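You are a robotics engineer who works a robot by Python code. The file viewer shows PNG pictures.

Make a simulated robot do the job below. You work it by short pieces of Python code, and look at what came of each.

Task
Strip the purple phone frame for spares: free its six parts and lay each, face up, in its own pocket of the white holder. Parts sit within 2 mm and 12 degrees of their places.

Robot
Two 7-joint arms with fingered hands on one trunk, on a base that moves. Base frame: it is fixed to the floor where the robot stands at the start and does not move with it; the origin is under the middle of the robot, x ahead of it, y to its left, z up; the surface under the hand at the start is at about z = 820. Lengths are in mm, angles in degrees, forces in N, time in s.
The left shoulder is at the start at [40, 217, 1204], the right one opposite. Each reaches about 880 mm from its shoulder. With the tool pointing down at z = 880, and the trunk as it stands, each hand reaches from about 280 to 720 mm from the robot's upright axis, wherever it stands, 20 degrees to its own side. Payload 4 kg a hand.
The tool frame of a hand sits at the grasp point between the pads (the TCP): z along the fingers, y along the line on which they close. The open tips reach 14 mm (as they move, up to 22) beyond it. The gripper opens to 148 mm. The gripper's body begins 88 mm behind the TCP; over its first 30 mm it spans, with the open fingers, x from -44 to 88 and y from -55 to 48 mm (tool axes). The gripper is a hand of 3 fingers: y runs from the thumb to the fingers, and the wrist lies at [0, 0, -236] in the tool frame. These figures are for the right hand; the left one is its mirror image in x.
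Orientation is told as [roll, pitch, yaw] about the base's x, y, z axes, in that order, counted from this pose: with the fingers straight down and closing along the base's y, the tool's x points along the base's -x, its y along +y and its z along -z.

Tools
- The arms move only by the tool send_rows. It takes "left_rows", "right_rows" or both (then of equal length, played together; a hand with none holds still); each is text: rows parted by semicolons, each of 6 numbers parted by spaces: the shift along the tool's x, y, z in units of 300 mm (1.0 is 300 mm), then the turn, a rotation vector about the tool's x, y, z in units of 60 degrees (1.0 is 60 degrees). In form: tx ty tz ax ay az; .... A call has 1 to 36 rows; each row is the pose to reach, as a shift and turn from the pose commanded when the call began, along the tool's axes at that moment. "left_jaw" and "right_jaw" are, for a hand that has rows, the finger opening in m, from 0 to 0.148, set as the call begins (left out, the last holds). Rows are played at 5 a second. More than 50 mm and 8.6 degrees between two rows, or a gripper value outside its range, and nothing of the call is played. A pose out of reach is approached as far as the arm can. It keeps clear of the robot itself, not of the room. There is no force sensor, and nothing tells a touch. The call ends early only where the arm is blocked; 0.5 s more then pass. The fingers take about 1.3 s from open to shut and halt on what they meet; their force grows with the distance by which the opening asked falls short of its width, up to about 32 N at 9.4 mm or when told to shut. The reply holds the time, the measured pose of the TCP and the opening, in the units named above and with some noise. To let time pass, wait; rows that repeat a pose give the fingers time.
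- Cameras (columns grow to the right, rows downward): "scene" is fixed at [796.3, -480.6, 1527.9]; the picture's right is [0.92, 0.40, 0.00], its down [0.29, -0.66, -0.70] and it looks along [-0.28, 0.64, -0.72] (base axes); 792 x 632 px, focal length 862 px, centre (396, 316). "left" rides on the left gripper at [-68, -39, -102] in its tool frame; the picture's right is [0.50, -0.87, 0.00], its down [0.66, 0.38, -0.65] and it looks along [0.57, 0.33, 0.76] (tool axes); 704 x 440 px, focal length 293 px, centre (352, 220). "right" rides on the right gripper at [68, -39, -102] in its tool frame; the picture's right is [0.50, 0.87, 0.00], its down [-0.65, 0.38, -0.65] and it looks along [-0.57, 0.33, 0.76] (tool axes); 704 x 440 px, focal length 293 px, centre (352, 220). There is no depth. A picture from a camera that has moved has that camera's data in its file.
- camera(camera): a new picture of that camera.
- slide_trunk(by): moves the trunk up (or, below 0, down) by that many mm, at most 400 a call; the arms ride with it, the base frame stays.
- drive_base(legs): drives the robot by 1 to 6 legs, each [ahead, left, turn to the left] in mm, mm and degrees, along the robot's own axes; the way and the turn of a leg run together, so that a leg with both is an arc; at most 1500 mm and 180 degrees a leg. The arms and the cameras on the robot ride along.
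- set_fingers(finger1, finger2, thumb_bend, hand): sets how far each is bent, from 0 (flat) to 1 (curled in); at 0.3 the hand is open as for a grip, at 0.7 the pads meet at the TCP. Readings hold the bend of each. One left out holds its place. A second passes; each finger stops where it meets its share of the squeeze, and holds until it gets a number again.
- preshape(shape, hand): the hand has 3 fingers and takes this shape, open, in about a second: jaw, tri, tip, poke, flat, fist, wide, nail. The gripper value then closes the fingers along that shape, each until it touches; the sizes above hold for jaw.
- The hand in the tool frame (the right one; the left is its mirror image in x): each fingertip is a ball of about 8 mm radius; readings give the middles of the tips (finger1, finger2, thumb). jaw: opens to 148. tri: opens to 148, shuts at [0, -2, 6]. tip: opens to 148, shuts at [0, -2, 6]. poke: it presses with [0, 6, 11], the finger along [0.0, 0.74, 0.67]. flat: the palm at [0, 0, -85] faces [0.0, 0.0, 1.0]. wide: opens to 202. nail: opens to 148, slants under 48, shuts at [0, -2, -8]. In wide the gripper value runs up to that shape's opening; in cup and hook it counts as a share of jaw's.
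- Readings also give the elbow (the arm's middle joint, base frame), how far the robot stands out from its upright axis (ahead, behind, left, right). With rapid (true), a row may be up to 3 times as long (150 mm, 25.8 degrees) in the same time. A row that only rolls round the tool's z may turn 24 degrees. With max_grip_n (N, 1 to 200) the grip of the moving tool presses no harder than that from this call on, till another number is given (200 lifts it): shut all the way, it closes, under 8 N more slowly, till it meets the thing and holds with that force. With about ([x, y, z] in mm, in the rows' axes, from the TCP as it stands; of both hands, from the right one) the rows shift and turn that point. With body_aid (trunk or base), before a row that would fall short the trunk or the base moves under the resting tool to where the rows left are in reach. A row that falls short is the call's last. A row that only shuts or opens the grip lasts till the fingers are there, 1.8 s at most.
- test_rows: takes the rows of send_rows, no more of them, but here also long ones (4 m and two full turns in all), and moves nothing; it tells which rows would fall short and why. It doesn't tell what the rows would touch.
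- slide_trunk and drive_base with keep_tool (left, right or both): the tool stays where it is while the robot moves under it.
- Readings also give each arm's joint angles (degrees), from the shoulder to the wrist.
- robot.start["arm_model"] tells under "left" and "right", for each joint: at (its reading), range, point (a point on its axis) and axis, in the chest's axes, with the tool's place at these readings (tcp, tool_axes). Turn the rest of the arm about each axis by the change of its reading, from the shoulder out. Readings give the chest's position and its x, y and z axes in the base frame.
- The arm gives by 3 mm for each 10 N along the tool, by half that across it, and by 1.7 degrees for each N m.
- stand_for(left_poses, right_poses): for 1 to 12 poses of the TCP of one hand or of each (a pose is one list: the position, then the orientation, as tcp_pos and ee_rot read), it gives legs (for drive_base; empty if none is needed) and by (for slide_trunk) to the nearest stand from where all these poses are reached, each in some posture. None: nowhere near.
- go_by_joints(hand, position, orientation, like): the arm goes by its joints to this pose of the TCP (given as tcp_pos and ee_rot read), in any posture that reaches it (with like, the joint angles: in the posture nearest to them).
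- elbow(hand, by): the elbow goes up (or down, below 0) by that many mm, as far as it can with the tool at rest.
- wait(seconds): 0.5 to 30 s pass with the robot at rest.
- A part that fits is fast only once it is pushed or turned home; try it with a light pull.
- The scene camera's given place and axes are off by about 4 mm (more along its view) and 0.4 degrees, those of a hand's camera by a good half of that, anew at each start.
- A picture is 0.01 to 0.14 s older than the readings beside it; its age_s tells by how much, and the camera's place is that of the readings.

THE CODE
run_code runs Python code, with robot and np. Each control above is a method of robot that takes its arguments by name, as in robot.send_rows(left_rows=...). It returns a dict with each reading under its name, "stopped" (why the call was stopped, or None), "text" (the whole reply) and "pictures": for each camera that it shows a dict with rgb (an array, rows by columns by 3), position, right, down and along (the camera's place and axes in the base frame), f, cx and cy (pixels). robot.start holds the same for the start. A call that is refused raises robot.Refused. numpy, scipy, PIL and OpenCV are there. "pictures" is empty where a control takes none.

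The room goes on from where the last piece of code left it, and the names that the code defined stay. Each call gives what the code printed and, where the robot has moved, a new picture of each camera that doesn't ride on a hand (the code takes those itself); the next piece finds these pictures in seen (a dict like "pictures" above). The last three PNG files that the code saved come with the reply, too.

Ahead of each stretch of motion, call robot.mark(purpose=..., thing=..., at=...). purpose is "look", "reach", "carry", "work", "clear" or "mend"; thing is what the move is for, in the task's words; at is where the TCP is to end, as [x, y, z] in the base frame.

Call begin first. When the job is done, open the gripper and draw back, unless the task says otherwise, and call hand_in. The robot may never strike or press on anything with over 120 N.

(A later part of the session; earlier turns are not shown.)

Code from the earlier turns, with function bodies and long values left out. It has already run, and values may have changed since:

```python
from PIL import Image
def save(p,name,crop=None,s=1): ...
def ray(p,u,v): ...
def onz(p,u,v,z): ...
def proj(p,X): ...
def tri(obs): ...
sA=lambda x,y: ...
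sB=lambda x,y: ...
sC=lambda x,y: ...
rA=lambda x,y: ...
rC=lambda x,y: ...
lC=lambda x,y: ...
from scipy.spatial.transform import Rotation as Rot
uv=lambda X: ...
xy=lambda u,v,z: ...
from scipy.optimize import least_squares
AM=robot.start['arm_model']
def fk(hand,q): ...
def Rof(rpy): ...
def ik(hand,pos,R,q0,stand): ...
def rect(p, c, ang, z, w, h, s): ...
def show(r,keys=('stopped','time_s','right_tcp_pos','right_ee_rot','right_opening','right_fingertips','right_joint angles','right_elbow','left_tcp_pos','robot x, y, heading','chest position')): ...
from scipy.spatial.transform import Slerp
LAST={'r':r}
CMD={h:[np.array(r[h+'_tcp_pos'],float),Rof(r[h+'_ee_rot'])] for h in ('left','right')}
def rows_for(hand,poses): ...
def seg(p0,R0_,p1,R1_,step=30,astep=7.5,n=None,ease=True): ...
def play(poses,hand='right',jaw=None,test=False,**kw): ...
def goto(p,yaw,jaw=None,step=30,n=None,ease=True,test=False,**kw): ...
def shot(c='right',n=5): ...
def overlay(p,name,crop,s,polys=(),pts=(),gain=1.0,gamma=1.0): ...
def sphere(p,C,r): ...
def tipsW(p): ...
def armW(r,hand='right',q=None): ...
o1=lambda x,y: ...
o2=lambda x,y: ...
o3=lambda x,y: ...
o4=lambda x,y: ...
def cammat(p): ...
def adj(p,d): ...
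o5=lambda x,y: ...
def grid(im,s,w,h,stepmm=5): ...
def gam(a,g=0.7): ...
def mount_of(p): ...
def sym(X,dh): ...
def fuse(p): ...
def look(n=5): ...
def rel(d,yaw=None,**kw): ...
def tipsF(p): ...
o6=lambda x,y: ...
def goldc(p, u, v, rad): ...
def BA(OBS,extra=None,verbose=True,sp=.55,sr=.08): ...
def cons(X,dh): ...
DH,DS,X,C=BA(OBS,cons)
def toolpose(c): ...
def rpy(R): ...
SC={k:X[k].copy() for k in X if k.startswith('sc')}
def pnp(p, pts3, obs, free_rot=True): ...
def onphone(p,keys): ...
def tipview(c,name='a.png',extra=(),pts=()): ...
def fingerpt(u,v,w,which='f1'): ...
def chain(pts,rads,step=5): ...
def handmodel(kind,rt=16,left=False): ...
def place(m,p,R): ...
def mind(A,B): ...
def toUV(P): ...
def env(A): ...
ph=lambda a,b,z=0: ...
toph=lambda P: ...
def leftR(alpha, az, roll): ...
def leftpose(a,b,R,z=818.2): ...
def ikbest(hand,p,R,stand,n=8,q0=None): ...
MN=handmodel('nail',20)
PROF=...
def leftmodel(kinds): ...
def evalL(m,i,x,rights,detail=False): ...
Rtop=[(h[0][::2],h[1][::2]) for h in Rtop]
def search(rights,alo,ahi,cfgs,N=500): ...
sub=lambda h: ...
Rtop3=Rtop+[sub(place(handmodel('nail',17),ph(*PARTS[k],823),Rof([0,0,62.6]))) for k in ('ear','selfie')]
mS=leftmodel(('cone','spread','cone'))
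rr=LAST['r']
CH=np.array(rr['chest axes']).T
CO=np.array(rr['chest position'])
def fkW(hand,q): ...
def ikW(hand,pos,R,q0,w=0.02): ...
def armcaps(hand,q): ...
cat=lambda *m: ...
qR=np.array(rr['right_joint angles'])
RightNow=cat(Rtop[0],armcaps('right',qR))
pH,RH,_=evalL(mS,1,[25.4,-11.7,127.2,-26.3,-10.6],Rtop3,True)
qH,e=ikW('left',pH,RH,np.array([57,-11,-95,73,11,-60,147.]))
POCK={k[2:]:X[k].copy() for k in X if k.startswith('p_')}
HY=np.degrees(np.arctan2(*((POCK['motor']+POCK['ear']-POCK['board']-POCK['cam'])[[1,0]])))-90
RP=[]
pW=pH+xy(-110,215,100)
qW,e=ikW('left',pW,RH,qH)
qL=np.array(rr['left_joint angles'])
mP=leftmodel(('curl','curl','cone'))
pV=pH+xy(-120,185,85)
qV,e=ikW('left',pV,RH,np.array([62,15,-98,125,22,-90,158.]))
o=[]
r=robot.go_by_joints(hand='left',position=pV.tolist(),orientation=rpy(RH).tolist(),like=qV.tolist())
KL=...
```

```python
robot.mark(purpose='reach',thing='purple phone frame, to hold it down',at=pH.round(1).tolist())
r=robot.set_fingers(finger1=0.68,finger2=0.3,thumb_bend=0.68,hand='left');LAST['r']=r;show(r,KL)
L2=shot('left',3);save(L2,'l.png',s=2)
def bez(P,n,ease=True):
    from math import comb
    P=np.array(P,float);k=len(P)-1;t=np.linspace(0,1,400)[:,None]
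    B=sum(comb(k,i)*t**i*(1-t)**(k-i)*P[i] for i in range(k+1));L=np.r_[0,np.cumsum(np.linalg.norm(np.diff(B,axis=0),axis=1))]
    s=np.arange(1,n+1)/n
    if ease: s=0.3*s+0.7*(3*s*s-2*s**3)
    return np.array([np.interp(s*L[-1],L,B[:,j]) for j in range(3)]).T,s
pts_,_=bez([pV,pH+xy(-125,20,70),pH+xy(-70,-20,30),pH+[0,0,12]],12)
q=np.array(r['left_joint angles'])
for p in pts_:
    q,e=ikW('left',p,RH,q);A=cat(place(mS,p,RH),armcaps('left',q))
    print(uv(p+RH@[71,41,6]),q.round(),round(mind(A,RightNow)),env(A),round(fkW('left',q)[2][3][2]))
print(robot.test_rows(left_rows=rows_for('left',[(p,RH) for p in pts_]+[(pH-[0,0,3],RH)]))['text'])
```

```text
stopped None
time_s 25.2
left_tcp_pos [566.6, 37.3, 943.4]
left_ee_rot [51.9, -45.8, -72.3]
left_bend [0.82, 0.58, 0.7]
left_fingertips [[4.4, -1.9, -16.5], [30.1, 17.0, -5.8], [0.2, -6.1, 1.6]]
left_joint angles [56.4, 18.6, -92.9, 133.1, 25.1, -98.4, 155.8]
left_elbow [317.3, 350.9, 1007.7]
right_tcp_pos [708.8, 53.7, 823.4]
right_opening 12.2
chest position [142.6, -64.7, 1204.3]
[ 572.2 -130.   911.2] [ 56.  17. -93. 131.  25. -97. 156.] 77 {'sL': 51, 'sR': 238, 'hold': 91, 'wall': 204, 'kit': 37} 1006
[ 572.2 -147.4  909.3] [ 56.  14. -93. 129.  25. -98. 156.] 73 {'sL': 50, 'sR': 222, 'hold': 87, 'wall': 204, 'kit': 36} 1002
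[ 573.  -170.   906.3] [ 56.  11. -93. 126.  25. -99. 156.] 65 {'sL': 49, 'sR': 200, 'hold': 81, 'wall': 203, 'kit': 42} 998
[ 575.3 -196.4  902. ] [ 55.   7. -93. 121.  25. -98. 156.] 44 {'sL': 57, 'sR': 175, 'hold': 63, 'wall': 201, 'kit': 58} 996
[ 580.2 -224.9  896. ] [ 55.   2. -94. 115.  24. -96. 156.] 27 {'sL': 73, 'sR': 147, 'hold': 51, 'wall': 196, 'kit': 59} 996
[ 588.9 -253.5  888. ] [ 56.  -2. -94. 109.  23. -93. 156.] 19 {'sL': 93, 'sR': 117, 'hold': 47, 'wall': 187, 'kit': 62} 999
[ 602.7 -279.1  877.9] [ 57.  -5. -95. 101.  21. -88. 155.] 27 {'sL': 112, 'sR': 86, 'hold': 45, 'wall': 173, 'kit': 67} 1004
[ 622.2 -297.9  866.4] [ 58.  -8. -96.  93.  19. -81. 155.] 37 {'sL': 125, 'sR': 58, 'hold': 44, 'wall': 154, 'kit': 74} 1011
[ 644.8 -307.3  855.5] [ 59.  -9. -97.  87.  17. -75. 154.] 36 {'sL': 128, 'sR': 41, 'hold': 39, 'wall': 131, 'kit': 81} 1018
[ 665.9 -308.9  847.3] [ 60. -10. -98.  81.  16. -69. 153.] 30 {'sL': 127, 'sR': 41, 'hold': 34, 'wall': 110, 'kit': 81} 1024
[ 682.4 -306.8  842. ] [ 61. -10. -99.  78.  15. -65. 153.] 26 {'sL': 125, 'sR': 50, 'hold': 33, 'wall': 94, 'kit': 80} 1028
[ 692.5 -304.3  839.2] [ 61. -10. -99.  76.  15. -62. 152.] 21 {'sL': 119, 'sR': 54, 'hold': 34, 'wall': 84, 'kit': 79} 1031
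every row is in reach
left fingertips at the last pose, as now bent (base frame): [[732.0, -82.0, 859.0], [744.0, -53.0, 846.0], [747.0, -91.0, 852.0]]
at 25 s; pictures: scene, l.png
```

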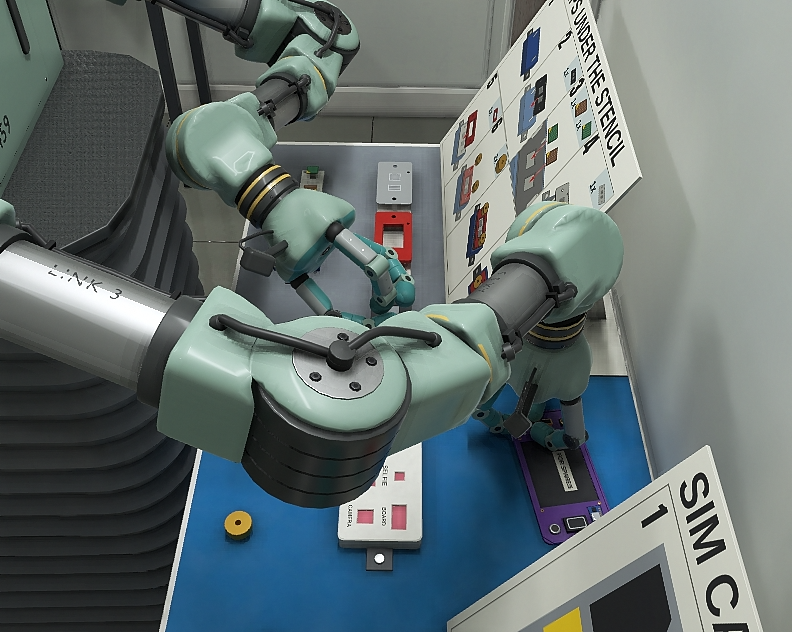

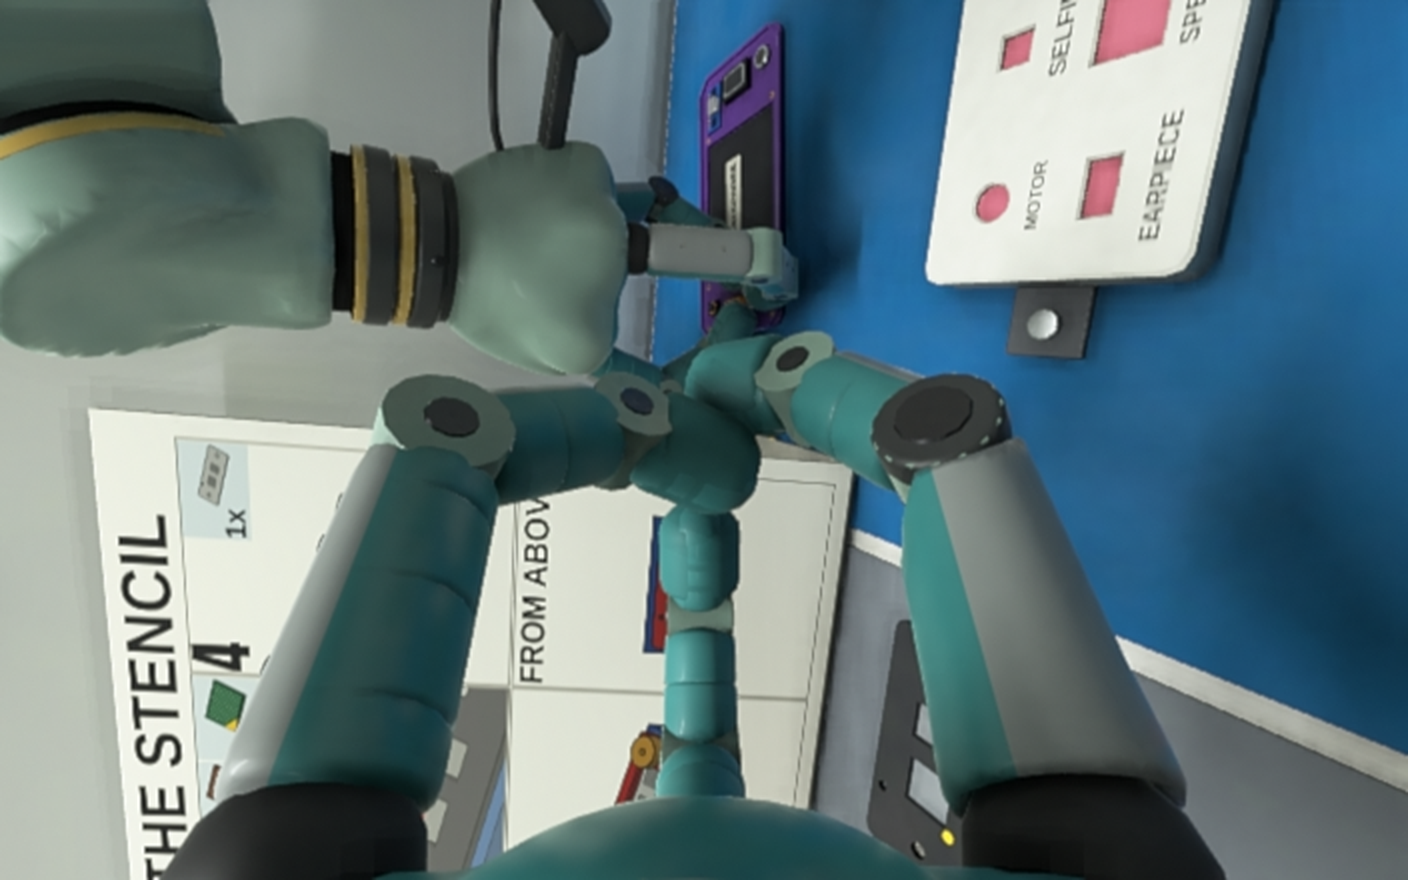

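```python
r=robot.set_fingers(finger2=0.3,hand='left');LAST['r']=r;print(r['text'])
L2=shot('left',3);save(L2,'l.png',s=2)
```

```text
time_s: 26.6
left_tcp_pos: [566.7, 37.3, 943.4]
left_ee_rot: [51.9, -45.8, -72.3]
left_opening: 0.8
left_shape: fingers
left_bend: [0.73, 0.38, 0.67]
left_fingertips: [[-3.7, 2.8, -0.1], [58.0, 33.3, 8.3], [-0.4, -12.1, 5.1]]
left_joint angles: [56.4, 18.6, -92.9, 133.1, 25.1, -98.4, 155.8]
left_elbow: [317.3, 350.9, 1007.7]
right_tcp_pos: [709.0, 53.6, 823.5]
right_ee_rot: [0.0, -0.1, 62.6]
right_opening: 11.7
right_shape: nail
right_bend: [0.72, 0.73, 0.6]
right_fingertips: [[11.7, 6.8, -8.0], [-9.8, 6.9, -8.0], [0.1, -13.1, -9.0]]
right_joint angles: [75.5, 23.4, -91.2, 75.6, -130.5, 95.7, 77.0]
right_elbow: [622.7, -210.8, 1117.6]
trunk travel left (down, up): [-375.0, 131.0]
robot x, y, heading: [141.8, -64.7, 25.2]
stands out: [623.0, 276.0, 370.0, 403.0]
chest position: [142.7, -64.8, 1204.3]
chest axes: [[0.9048, 0.4258, -0.0044], [-0.4258, 0.9048, 0.0004], [0.0042, 0.0015, 1.0]]
at 27 s; pictures: scene, l.png
```

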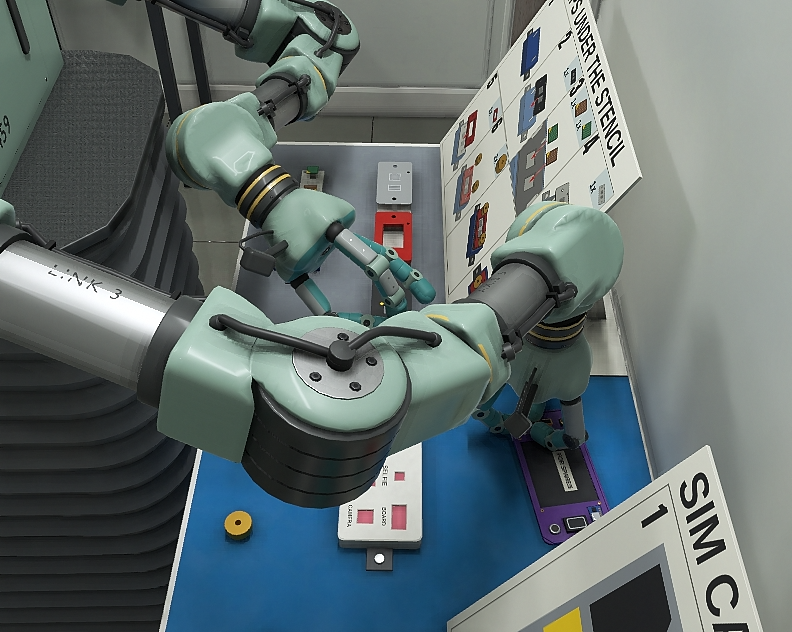

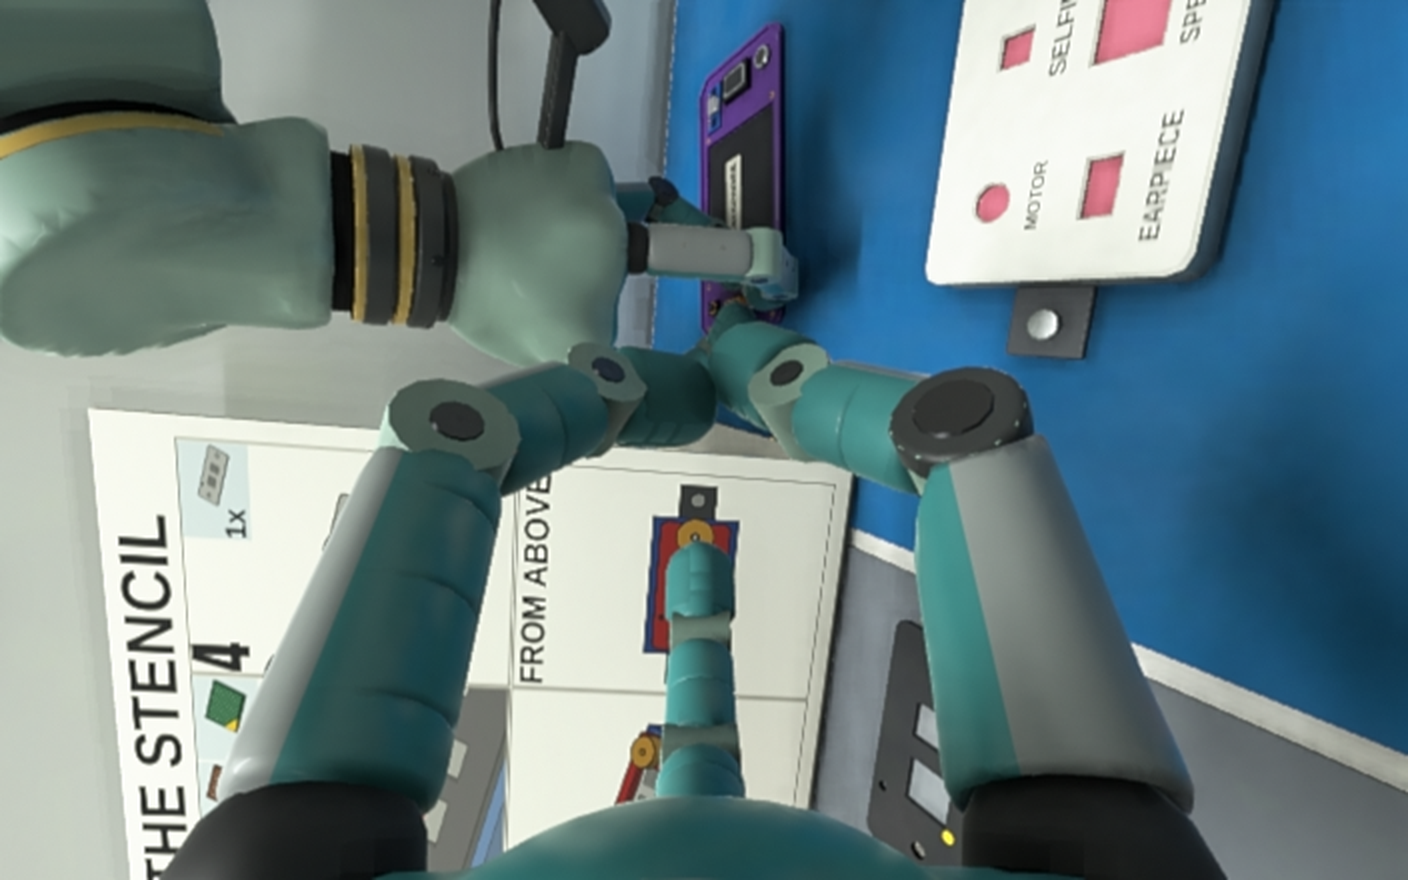

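```python
print('f1',fingerpt(1408-457,420,11),fingerpt(1408-610,370,9),'th',fingerpt(1408-953,407,11,'th'),fingerpt(1408-787,372,9,'th'))
PROF['cone']=[(8.5,4),(22,-13),(41,-41),(39,-88),(33,-125)]
mS=leftmodel(('cone','spread','cone'))
best=None;x=np.array([25.4,-11.7,127.2,-26.3,-10.6]);s=evalL(mS,1,x,Rtop3);print(s,evalL(mS,1,x,Rtop3,True)[2])
q=np.array(r['left_joint angles'])
pts_,_=bez([pV,pH+xy(-130,10,70),pH+xy(-75,-25,30),pH+[0,0,12]],13)
o=[]
for p in pts_:
    q,e=ikW('left',p,RH,q);A=cat(place(mS,p,RH),armcaps('left',q));o.append((round(mind(A,RightNow)),min(env(A).values())))
print(o);assert min(min(t) for t in o)>12
r=play([(p,RH) for p in pts_],hand='left');show(r,KL)
L3=shot('left',3);save(L3,'l.png',s=2);F9=look();save(F9,'r.png',s=2)
```

```text
f1 [ 43.  -43.3] [ 24.3 -15.4] th [ 44.4 -41.2] [ 22.6 -14.7]
19 {'hand': 23, 'low': 6, 'wrist': [481.0, -250.0, 960.0], 'reach': 552, 'sL': 116, 'sR': 48, 'hold': 19, 'wall': 84, 'kit': 93}
[(79, 37), (76, 36), (69, 40), (51, 54), (34, 54), (25, 48), (28, 44), (38, 42), (40, 41), (35, 33), (30, 28), (26, 28), (21, 30)]
stopped None
time_s 29.9
left_tcp_pos [749.6, -87.4, 869.5]
left_ee_rot [51.9, -45.9, -72.2]
left_bend [0.68, 0.3, 0.68]
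left_fingertips [[-10.8, 5.9, 6.2], [71.3, 41.3, 5.9], [0.3, -11.8, 6.2]]
left_joint angles [57.6, -9.8, -93.4, 77.1, 13.5, -63.6, 146.5]
left_elbow [393.6, 189.0, 1011.3]
right_tcp_pos [708.9, 53.6, 823.5]
right_opening 11.6
chest position [144.4, -65.8, 1202.4]
at 30 s; pictures: scene, l.png, r.png
```

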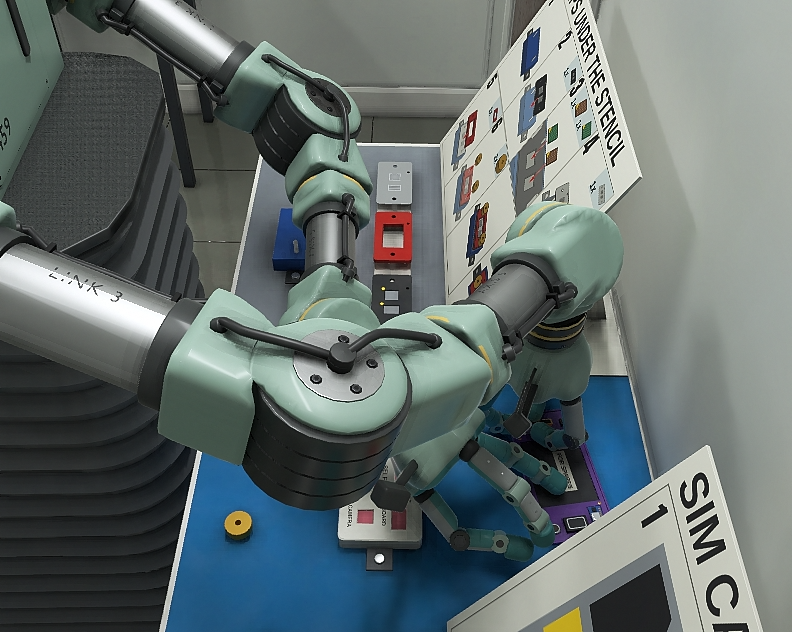

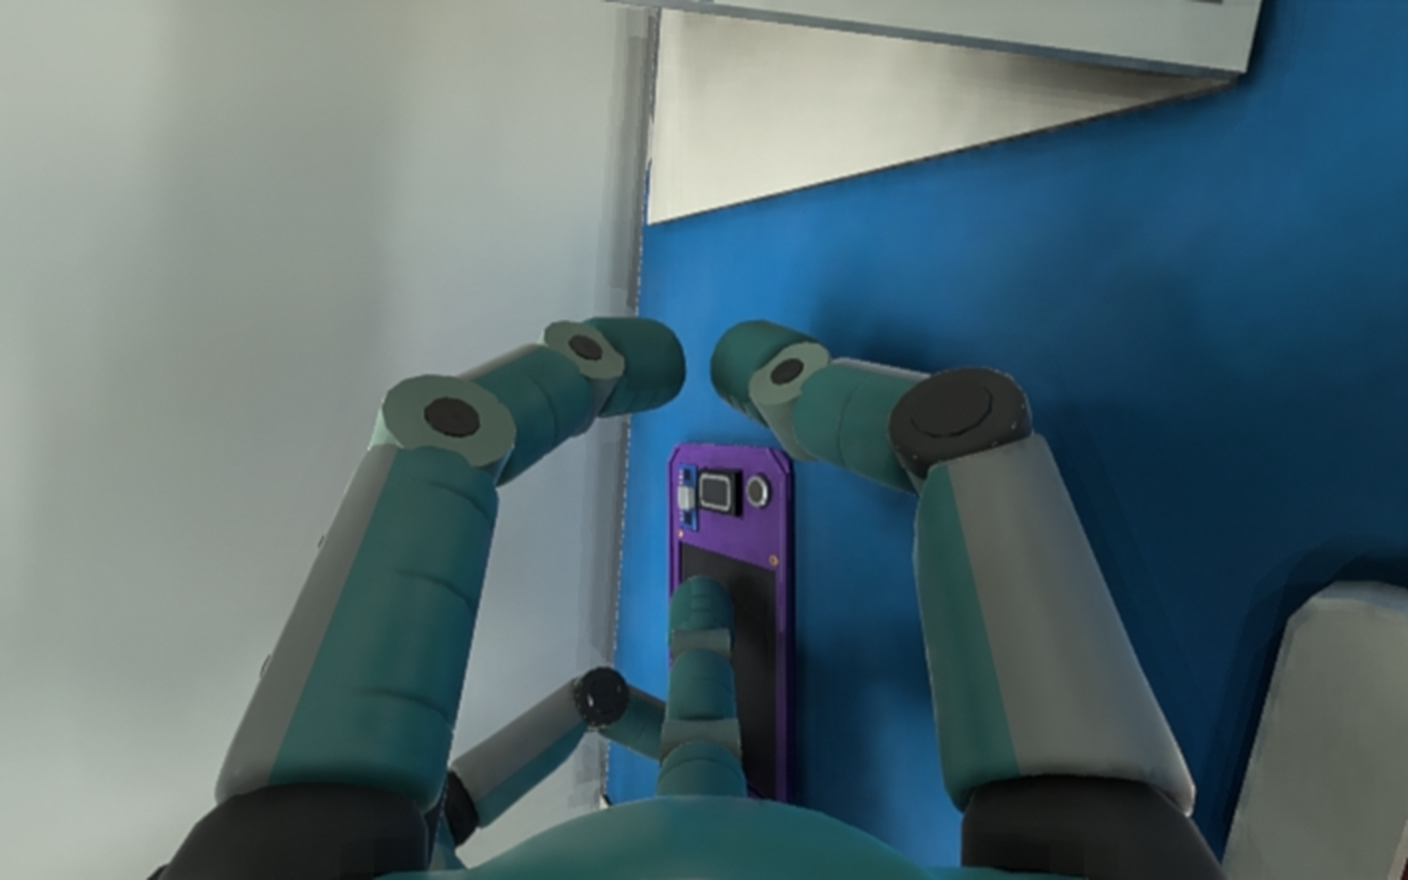

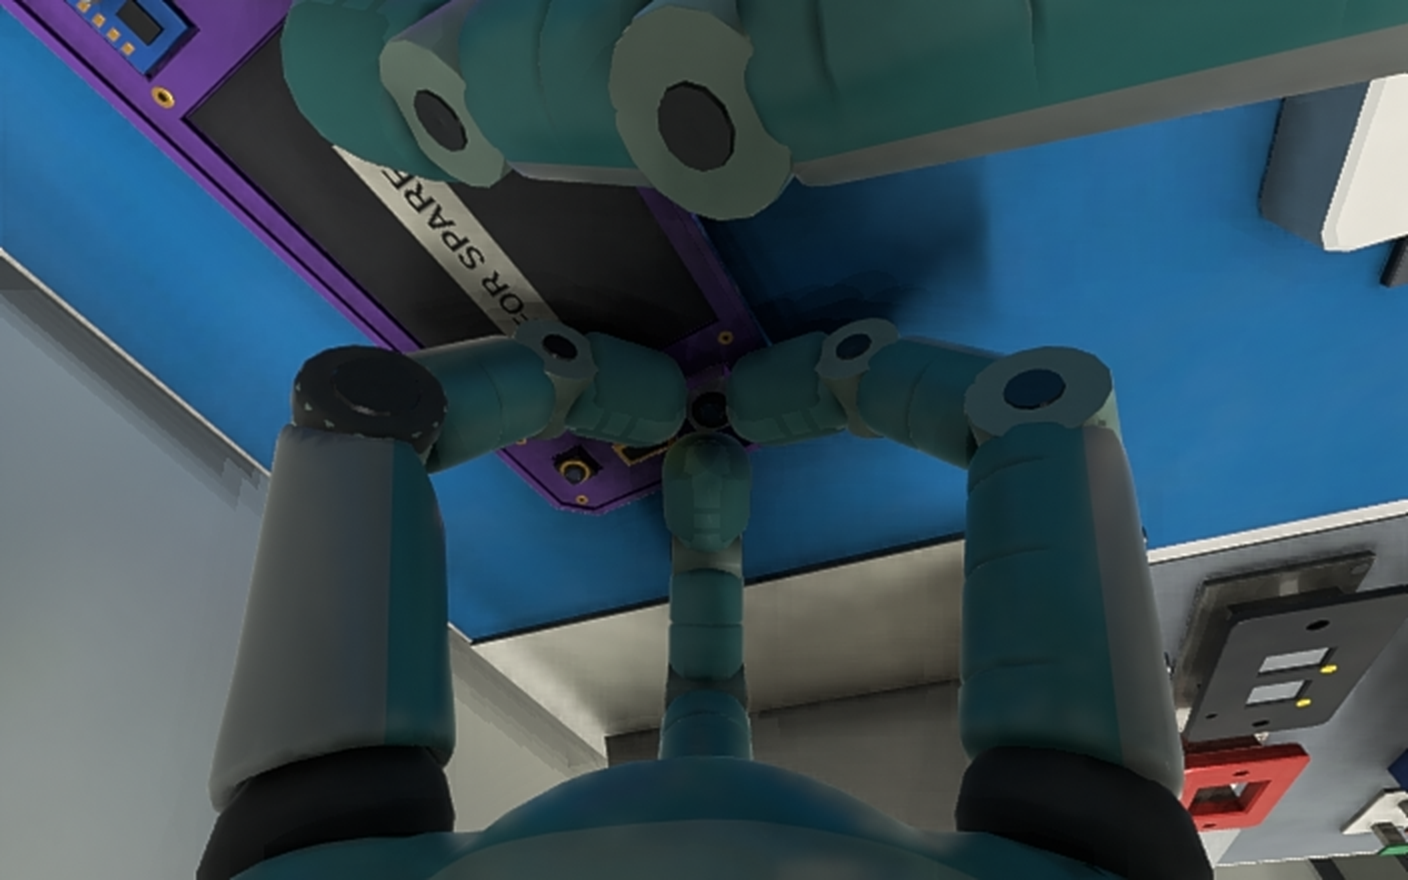

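```python
A=place(mS,pH,RH);zz=A[0][:,2]-A[1];t=mS[2]+[mS[2][2]+mS[2][1]]
print([round(zz[t[i]:t[i+1]].min()) for i in range(3)],zz[t[3]:].min())
robot.mark(purpose='work',thing='purple phone frame: hold it down',at=pH.round(1).tolist())
r=play(seg(*CMD['left'],pH-[0,0,3.5],RH,n=4),hand='left');show(r,KL)
tipL=np.array(r['left_tcp_pos'])+Rof(r['left_ee_rot'])@np.array(r['left_fingertips'][1]);print(toph(tipL),pH)
L4=shot('left',3);F10=look();c=onphone(F10,['sc2','sc3','sc6']);print(F10['T'],c['T'],c['res'])
Image.fromarray(np.hstack([np.array(overlay(p,None,(280,200,430,420),4,gamma=.7)) for p in (L3,L4)])).save('l.png');save(F10,'r.png',s=2)
```

```text
[855, 818, 842] 871.0925900156881
stopped None
time_s 31.2
left_tcp_pos [749.0, -87.4, 857.7]
left_ee_rot [52.7, -45.4, -72.9]
left_bend [0.68, 0.3, 0.68]
left_fingertips [[-10.8, 5.9, 6.2], [68.7, 43.0, 6.2], [0.3, -11.8, 6.2]]
left_joint angles [56.2, -10.3, -93.9, 74.9, 10.9, -62.0, 146.2]
left_elbow [390.1, 184.1, 1002.4]
right_tcp_pos [708.8, 53.5, 823.5]
right_opening 11.6
chest position [143.2, -65.6, 1202.4]
[-27.7  -9.4 830.2] [749.  -86.6 858.5]
[709.2  53.5 823.9] [708.9  52.4 824.2] [-0.1 -0.1  0.1  0.  -0.   0.1]
at 31 s; pictures: scene, l.png, r.png
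```

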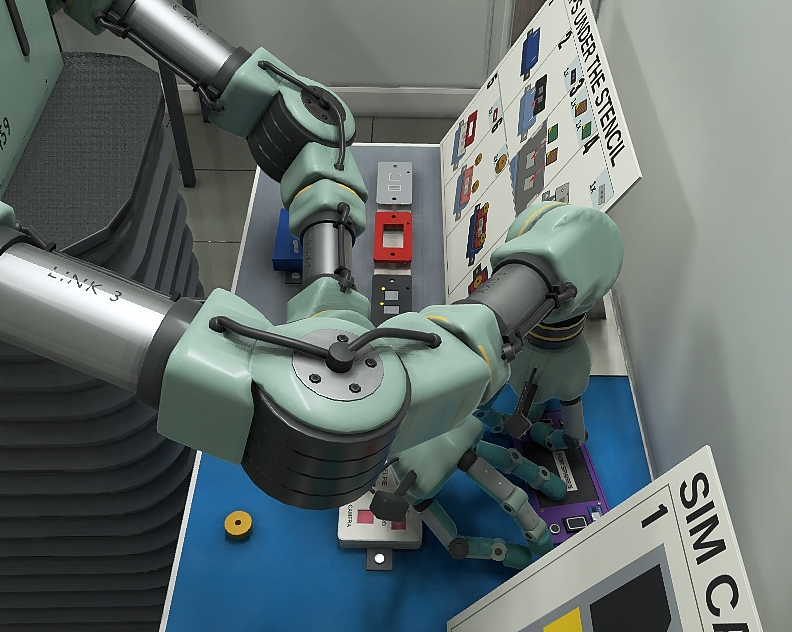

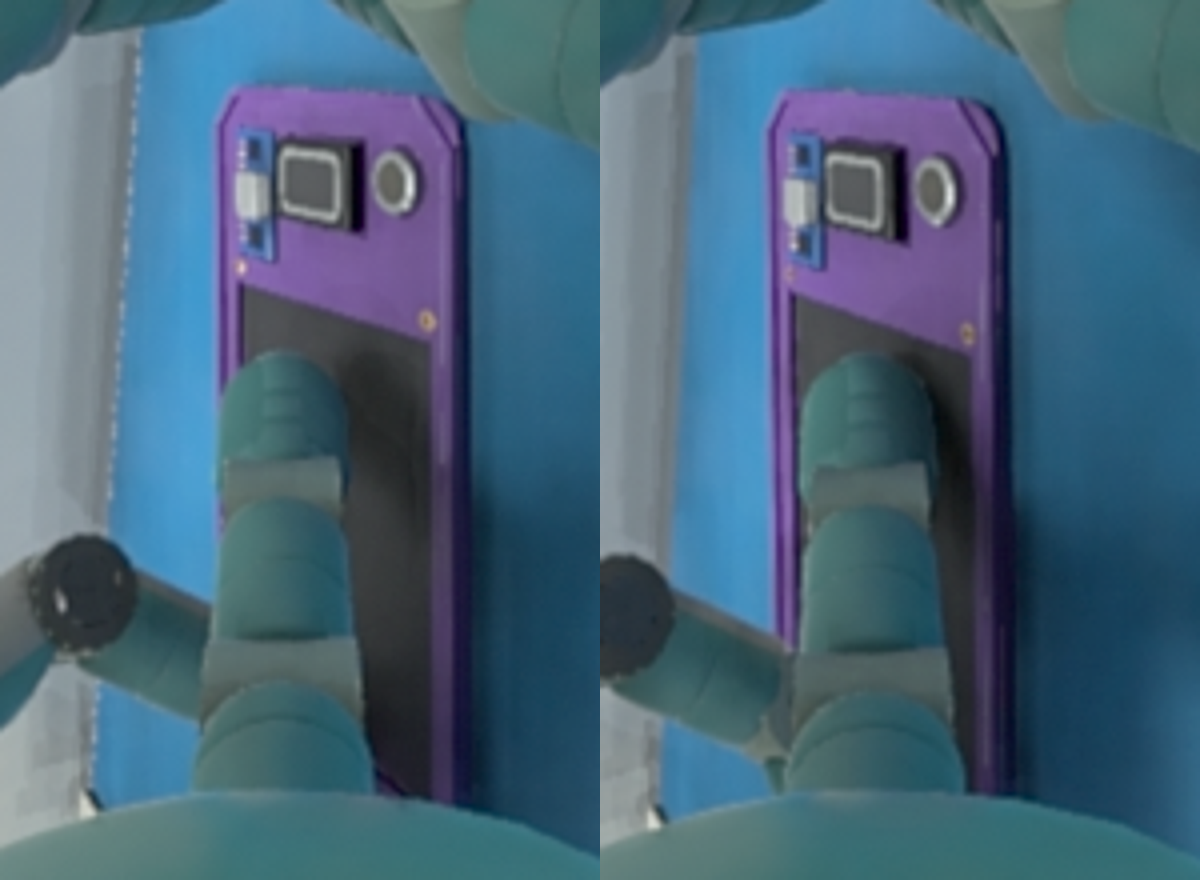

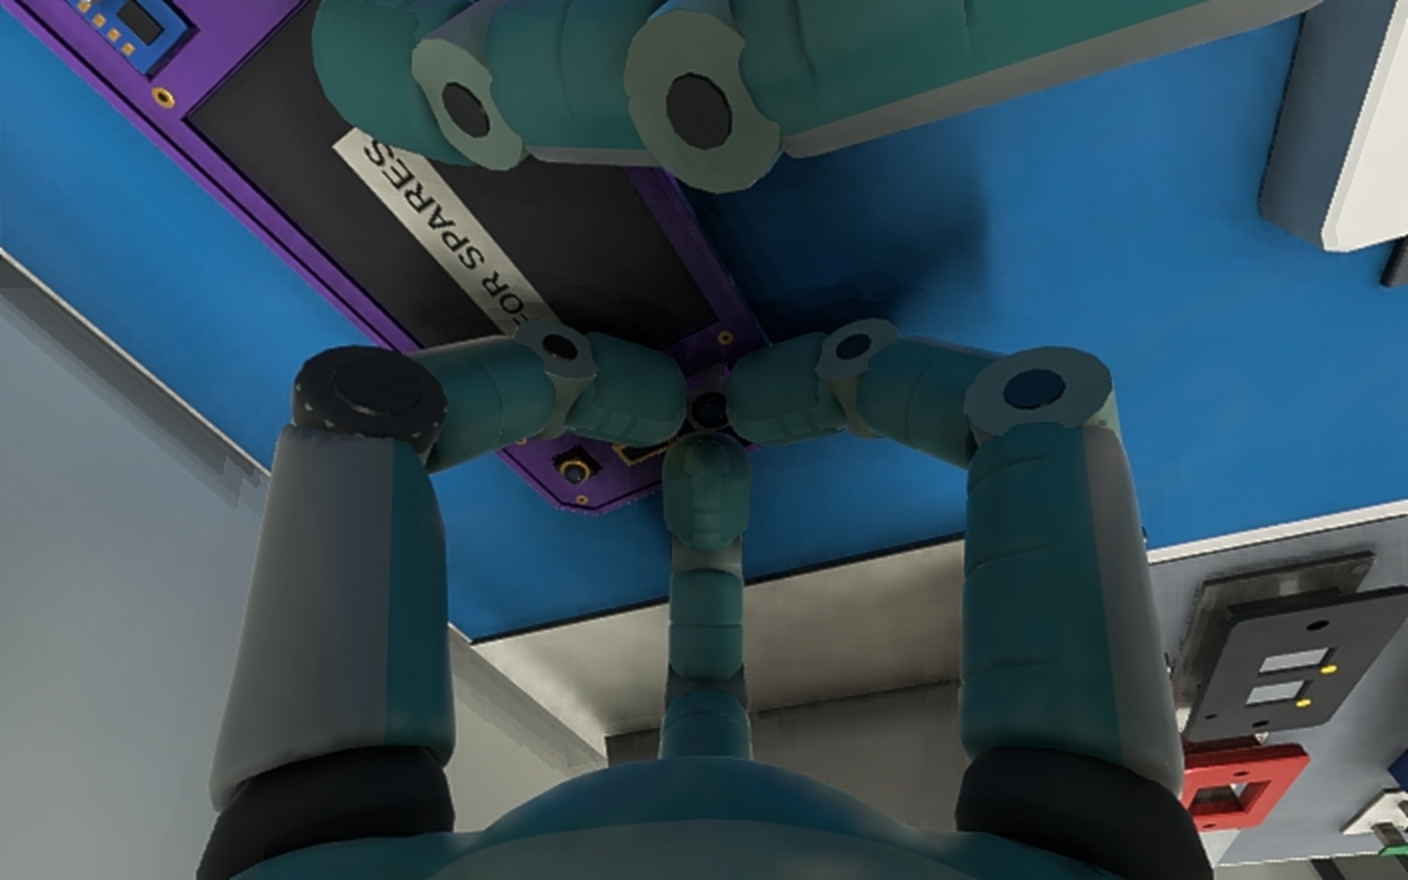

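```python
robot.mark(purpose='work',thing='camera part: pull it free',at=[708.7,53,831])
r=rel([0,0,7.5],n=4);show(r,('stopped','time_s','right_tcp_pos','right_ee_rot','right_opening','right_fingertips','left_tcp_pos','left_ee_rot'))
F11=look();print(F11['T'])
tipview(F11,pts=[(SC[k],'red') for k in SC])
overlay(F11,'b.png',(0,0,704,440),2,gamma=.8,pts=[(SC[k],'red') for k in SC])
```

```text
stopped None
time_s 33.6
right_tcp_pos [707.3, 53.2, 829.2]
right_ee_rot [0.0, -0.2, 62.6]
right_opening 11.1
right_fingertips [[11.7, 6.8, -8.0], [-9.8, 6.9, -8.0], [0.1, -13.1, -9.0]]
left_tcp_pos [749.2, -88.9, 859.7]
left_ee_rot [53.3, -44.9, -73.5]
[708.2  53.  829.6]
at 34 s; pictures: scene, a.png, b.png
```

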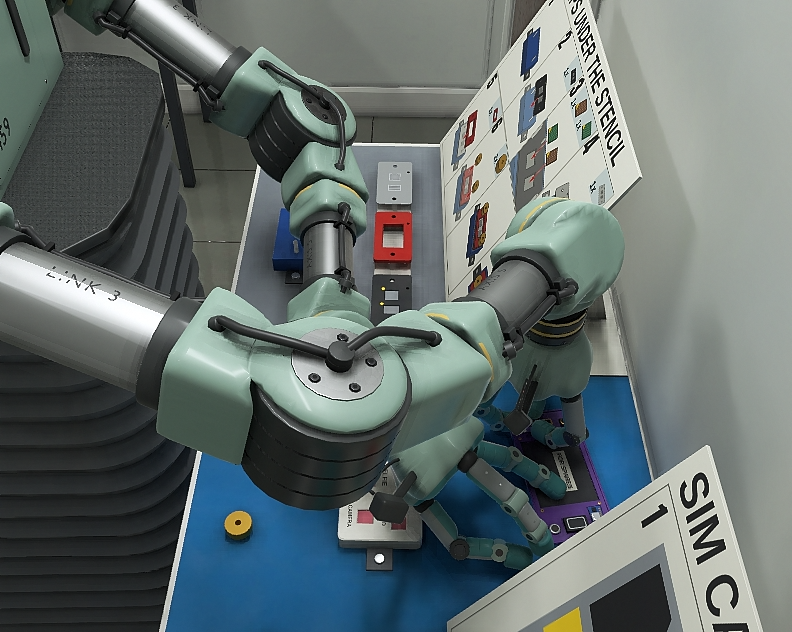

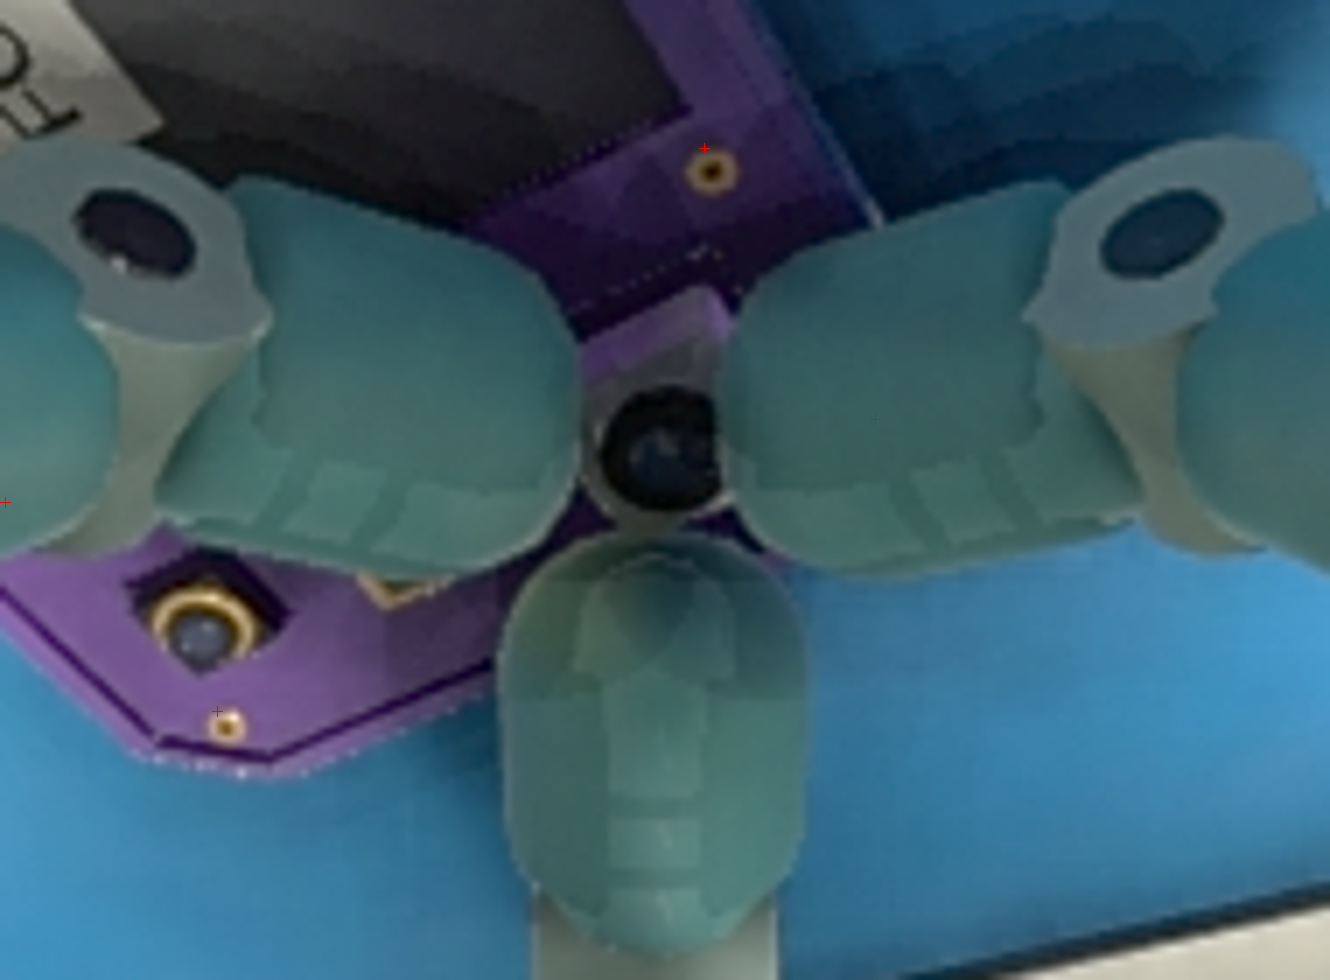

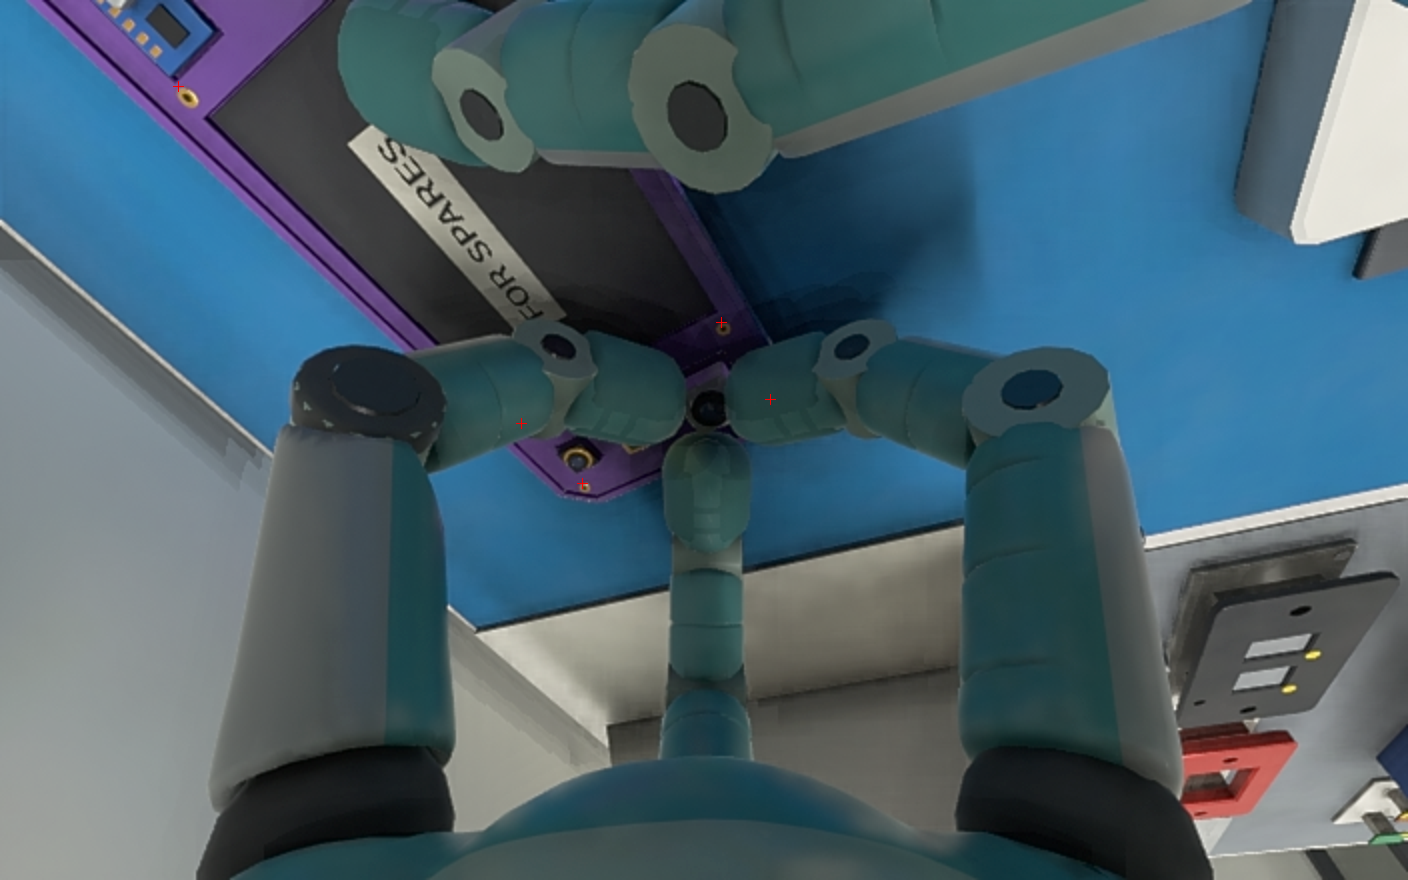

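```python
def check2(Lp,Rp,rt=16,verbose=True):
    r=LAST['r'];ql=np.array(r['left_joint angles']);qr=np.array(r['right_joint angles']);m=sub(handmodel('nail',rt));o=[]
    n=max(len(Lp),len(Rp));Lp=list(Lp)+[Lp[-1]]*(n-len(Lp));Rp=list(Rp)+[Rp[-1]]*(n-len(Rp))
    for (pl,Rl),(pr,Rr) in zip(Lp,Rp):
        ql,e1=ikW('left',pl,Rl,ql);qr,e2=ikW('right',pr,Rr,qr)
        A=cat(place(mS,pl,Rl),armcaps('left',ql));B=cat(place(m,pr,Rr),armcaps('right',qr));eb=env(B);eb.pop('hold')
        o.append((round(mind(A,B)),min(env(A).values()),min(eb.values()),round(max(e1,e2))))
    if verbose: print(o,'q',ql.round(),qr.round())
    return np.array(o)
def play2(Lp,Rp,jaw=None,test=False,**kw):
    n=max(len(Lp),len(Rp));Lp=list(Lp)+[Lp[-1]]*(n-len(Lp));Rp=list(Rp)+[Rp[-1]]*(n-len(Rp))
    a=dict(left_rows=rows_for('left',Lp),right_rows=rows_for('right',Rp))
    if test: return robot.test_rows(**a)['text']
    if jaw is not None: a['right_jaw']=float(jaw)/1000
    r=robot.send_rows(**a,**kw);LAST['r']=r
    if r['stopped']: print('STOPPED',r['text'])
    CMD['left']=[np.array(Lp[-1][0]),Lp[-1][1]];CMD['right']=[np.array(Rp[-1][0]),Rp[-1][1]]
    return r
def curve(ctrl,R0_,R1_,n,s0=0,s1=1):
    P,s=bez(ctrl,n);sl=Slerp([0,1],Rot.from_matrix([R0_,R1_]))
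    return [(p,sl(np.clip((t-s0)/(s1-s0),0,1)).as_matrix()) for p,t in zip(P,s)]
def timed(ctrl,R0_,R1_,svals,s0=0,s1=1):
    P,s=bez(ctrl,200,ease=False);P=np.vstack([ctrl[0],P]);s=np.r_[0,s];sl=Slerp([0,1],Rot.from_matrix([R0_,R1_]))
    return [(np.array([np.interp(t,s,P[:,j]) for j in range(3)]),sl(np.clip((t-s0)/(s1-s0),0,1)).as_matrix()) for t in svals]
def left_out(pend,n=11):
    p0=CMD['left'][0]
    return [(pH+[0,0,9],RH)]+curve([pH+[0,0,9],pH+xy(-70,-25,35),pH+xy(-130,10,70),pend],RH,RH,n)
OFF=CMD['right'][0]-F11['T'];print('cmd-true',OFF)
Lp=left_out(pV)
p0,Rc=CMD['right'];hov=POCK['cam']+[0,0,40]+[1,0,0]
t=np.arange(1,20)/19;sv=np.clip((t-0.3)/0.7,0,1);sv=0.1*np.minimum(t/0.4,1)+0.9*(3*sv**2-2*sv**3)
Rp=timed([p0,p0+[0,0,60],hov+[25,40,12],hov],Rc,Rof([0,0,HY+30]),sv,0.1,1)
o=check2(Lp,Rp);print(play2(Lp,Rp,test=True))
print([np.round(uv(p)).tolist() for p,_ in Rp])
```

```text
cmd-true [ 1.8 -0.8 -0.6]
[(22, 27, 28, 0), (31, 26, 27, 0), (37, 29, 27, 0), (40, 38, 27, 0), (35, 45, 27, 0), (20, 38, 27, 0), (11, 32, 29, 0), (28, 29, 31, 0), (40, 31, 33, 0), (40, 34, 37, 0), (54, 37, 48, 0), (69, 38, 63, 0), (63, 38, 81, 0), (62, 38, 79, 0), (65, 38, 77, 0), (69, 38, 77, 0), (74, 38, 79, 0), (78, 38, 81, 0), (80, 38, 82, 0)] q [ 50.  19. -86. 132.  24. -96. 147.] [  75.   52.  -90.  121. -136.  102.  100.]
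every row is in reach
left fingertips at the last pose, as now bent (base frame): [[577.0, 33.0, 952.0], [573.0, 114.0, 913.0], [567.0, 27.0, 934.0]]
right fingertips at the last pose, as now bent (base frame): [[591.0, -116.0, 883.0], [605.0, -99.0, 883.0], [615.0, -119.0, 884.0]]
[[674.0, -228.0, 832.0], [674.0, -228.0, 835.0], [673.0, -229.0, 838.0], [673.0, -229.0, 840.0], [672.0, -230.0, 843.0], [671.0, -231.0, 846.0], [667.0, -233.0, 852.0], [659.0, -239.0, 860.0], [649.0, -246.0, 867.0], [635.0, -255.0, 872.0], [619.0, -267.0, 877.0], [601.0, -279.0, 879.0], [583.0, -291.0, 881.0], [566.0, -304.0, 881.0], [549.0, -315.0, 880.0], [536.0, -324.0, 878.0], [525.0, -332.0, 876.0], [518.0, -337.0, 875.0], [515.0, -339.0, 874.0]]
at 34 s; pictures: scene
```

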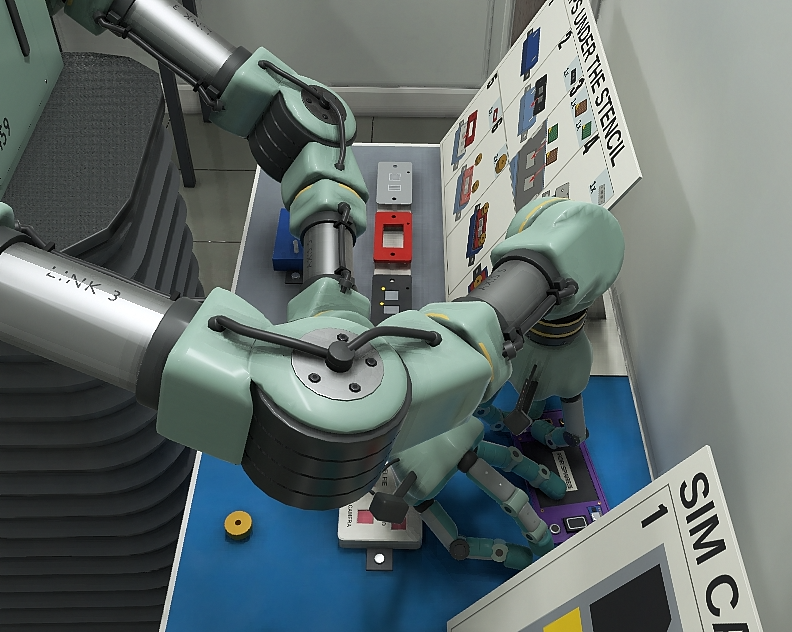

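```python
def carry_s(n,delay,lift=0.08):
    t=np.arange(1,n+1)/n;sv=np.clip((t-delay)/(1-delay),0,1)
    return lift*np.minimum(t/(delay+.1),1)+(1-lift)*(3*sv**2-2*sv**3)
Rp=timed([p0,p0+[0,0,60],hov+[25,40,12],hov],Rc,Rof([0,0,HY+30]),carry_s(19,0.38),0.1,1)
o=check2(Lp,Rp);assert o[:,:3].min()>16
robot.mark(purpose='carry',thing='camera part to the CAMERA pocket',at=hov.round(1).tolist())
r=play2(Lp,Rp);show(r,KL+('right_ee_rot','right_elbow'))
G1=look();save(G1,'r.png',s=2);L5=shot('left',3);save(L5,'l.png',s=2);print(G1['T'])
```

```text
[(22, 27, 28, 0), (31, 26, 28, 0), (37, 29, 27, 0), (41, 38, 27, 0), (37, 45, 27, 0), (22, 38, 27, 0), (17, 32, 27, 0), (32, 29, 27, 0), (55, 31, 30, 0), (52, 34, 32, 0), (55, 37, 36, 0), (65, 38, 47, 0), (69, 38, 66, 0), (62, 38, 83, 0), (62, 38, 78, 0), (67, 38, 77, 0), (73, 38, 79, 0), (78, 38, 81, 0), (80, 38, 82, 0)] q [ 50.  19. -86. 132.  24. -96. 147.] [  75.   52.  -90.  121. -136.  102.  100.]
stopped None
time_s 38.0
left_tcp_pos [566.9, 35.2, 943.4]
left_ee_rot [52.0, -45.9, -72.1]
left_bend [0.68, 0.3, 0.68]
left_fingertips [[-10.8, 5.9, 6.2], [71.0, 41.1, 5.6], [0.3, -11.8, 6.2]]
left_joint angles [47.1, 18.2, -82.7, 133.0, 24.7, -97.0, 143.8]
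left_elbow [283.6, 335.7, 962.8]
right_tcp_pos [604.6, -111.4, 873.8]
right_opening 11.2
chest position [143.0, -65.3, 1203.9]
right_ee_rot [0.1, 0.1, 53.1]
right_elbow [599.3, -389.4, 1141.3]
[ 605.  -111.2  874. ]
at 38 s; pictures: scene, r.png, l.png
```

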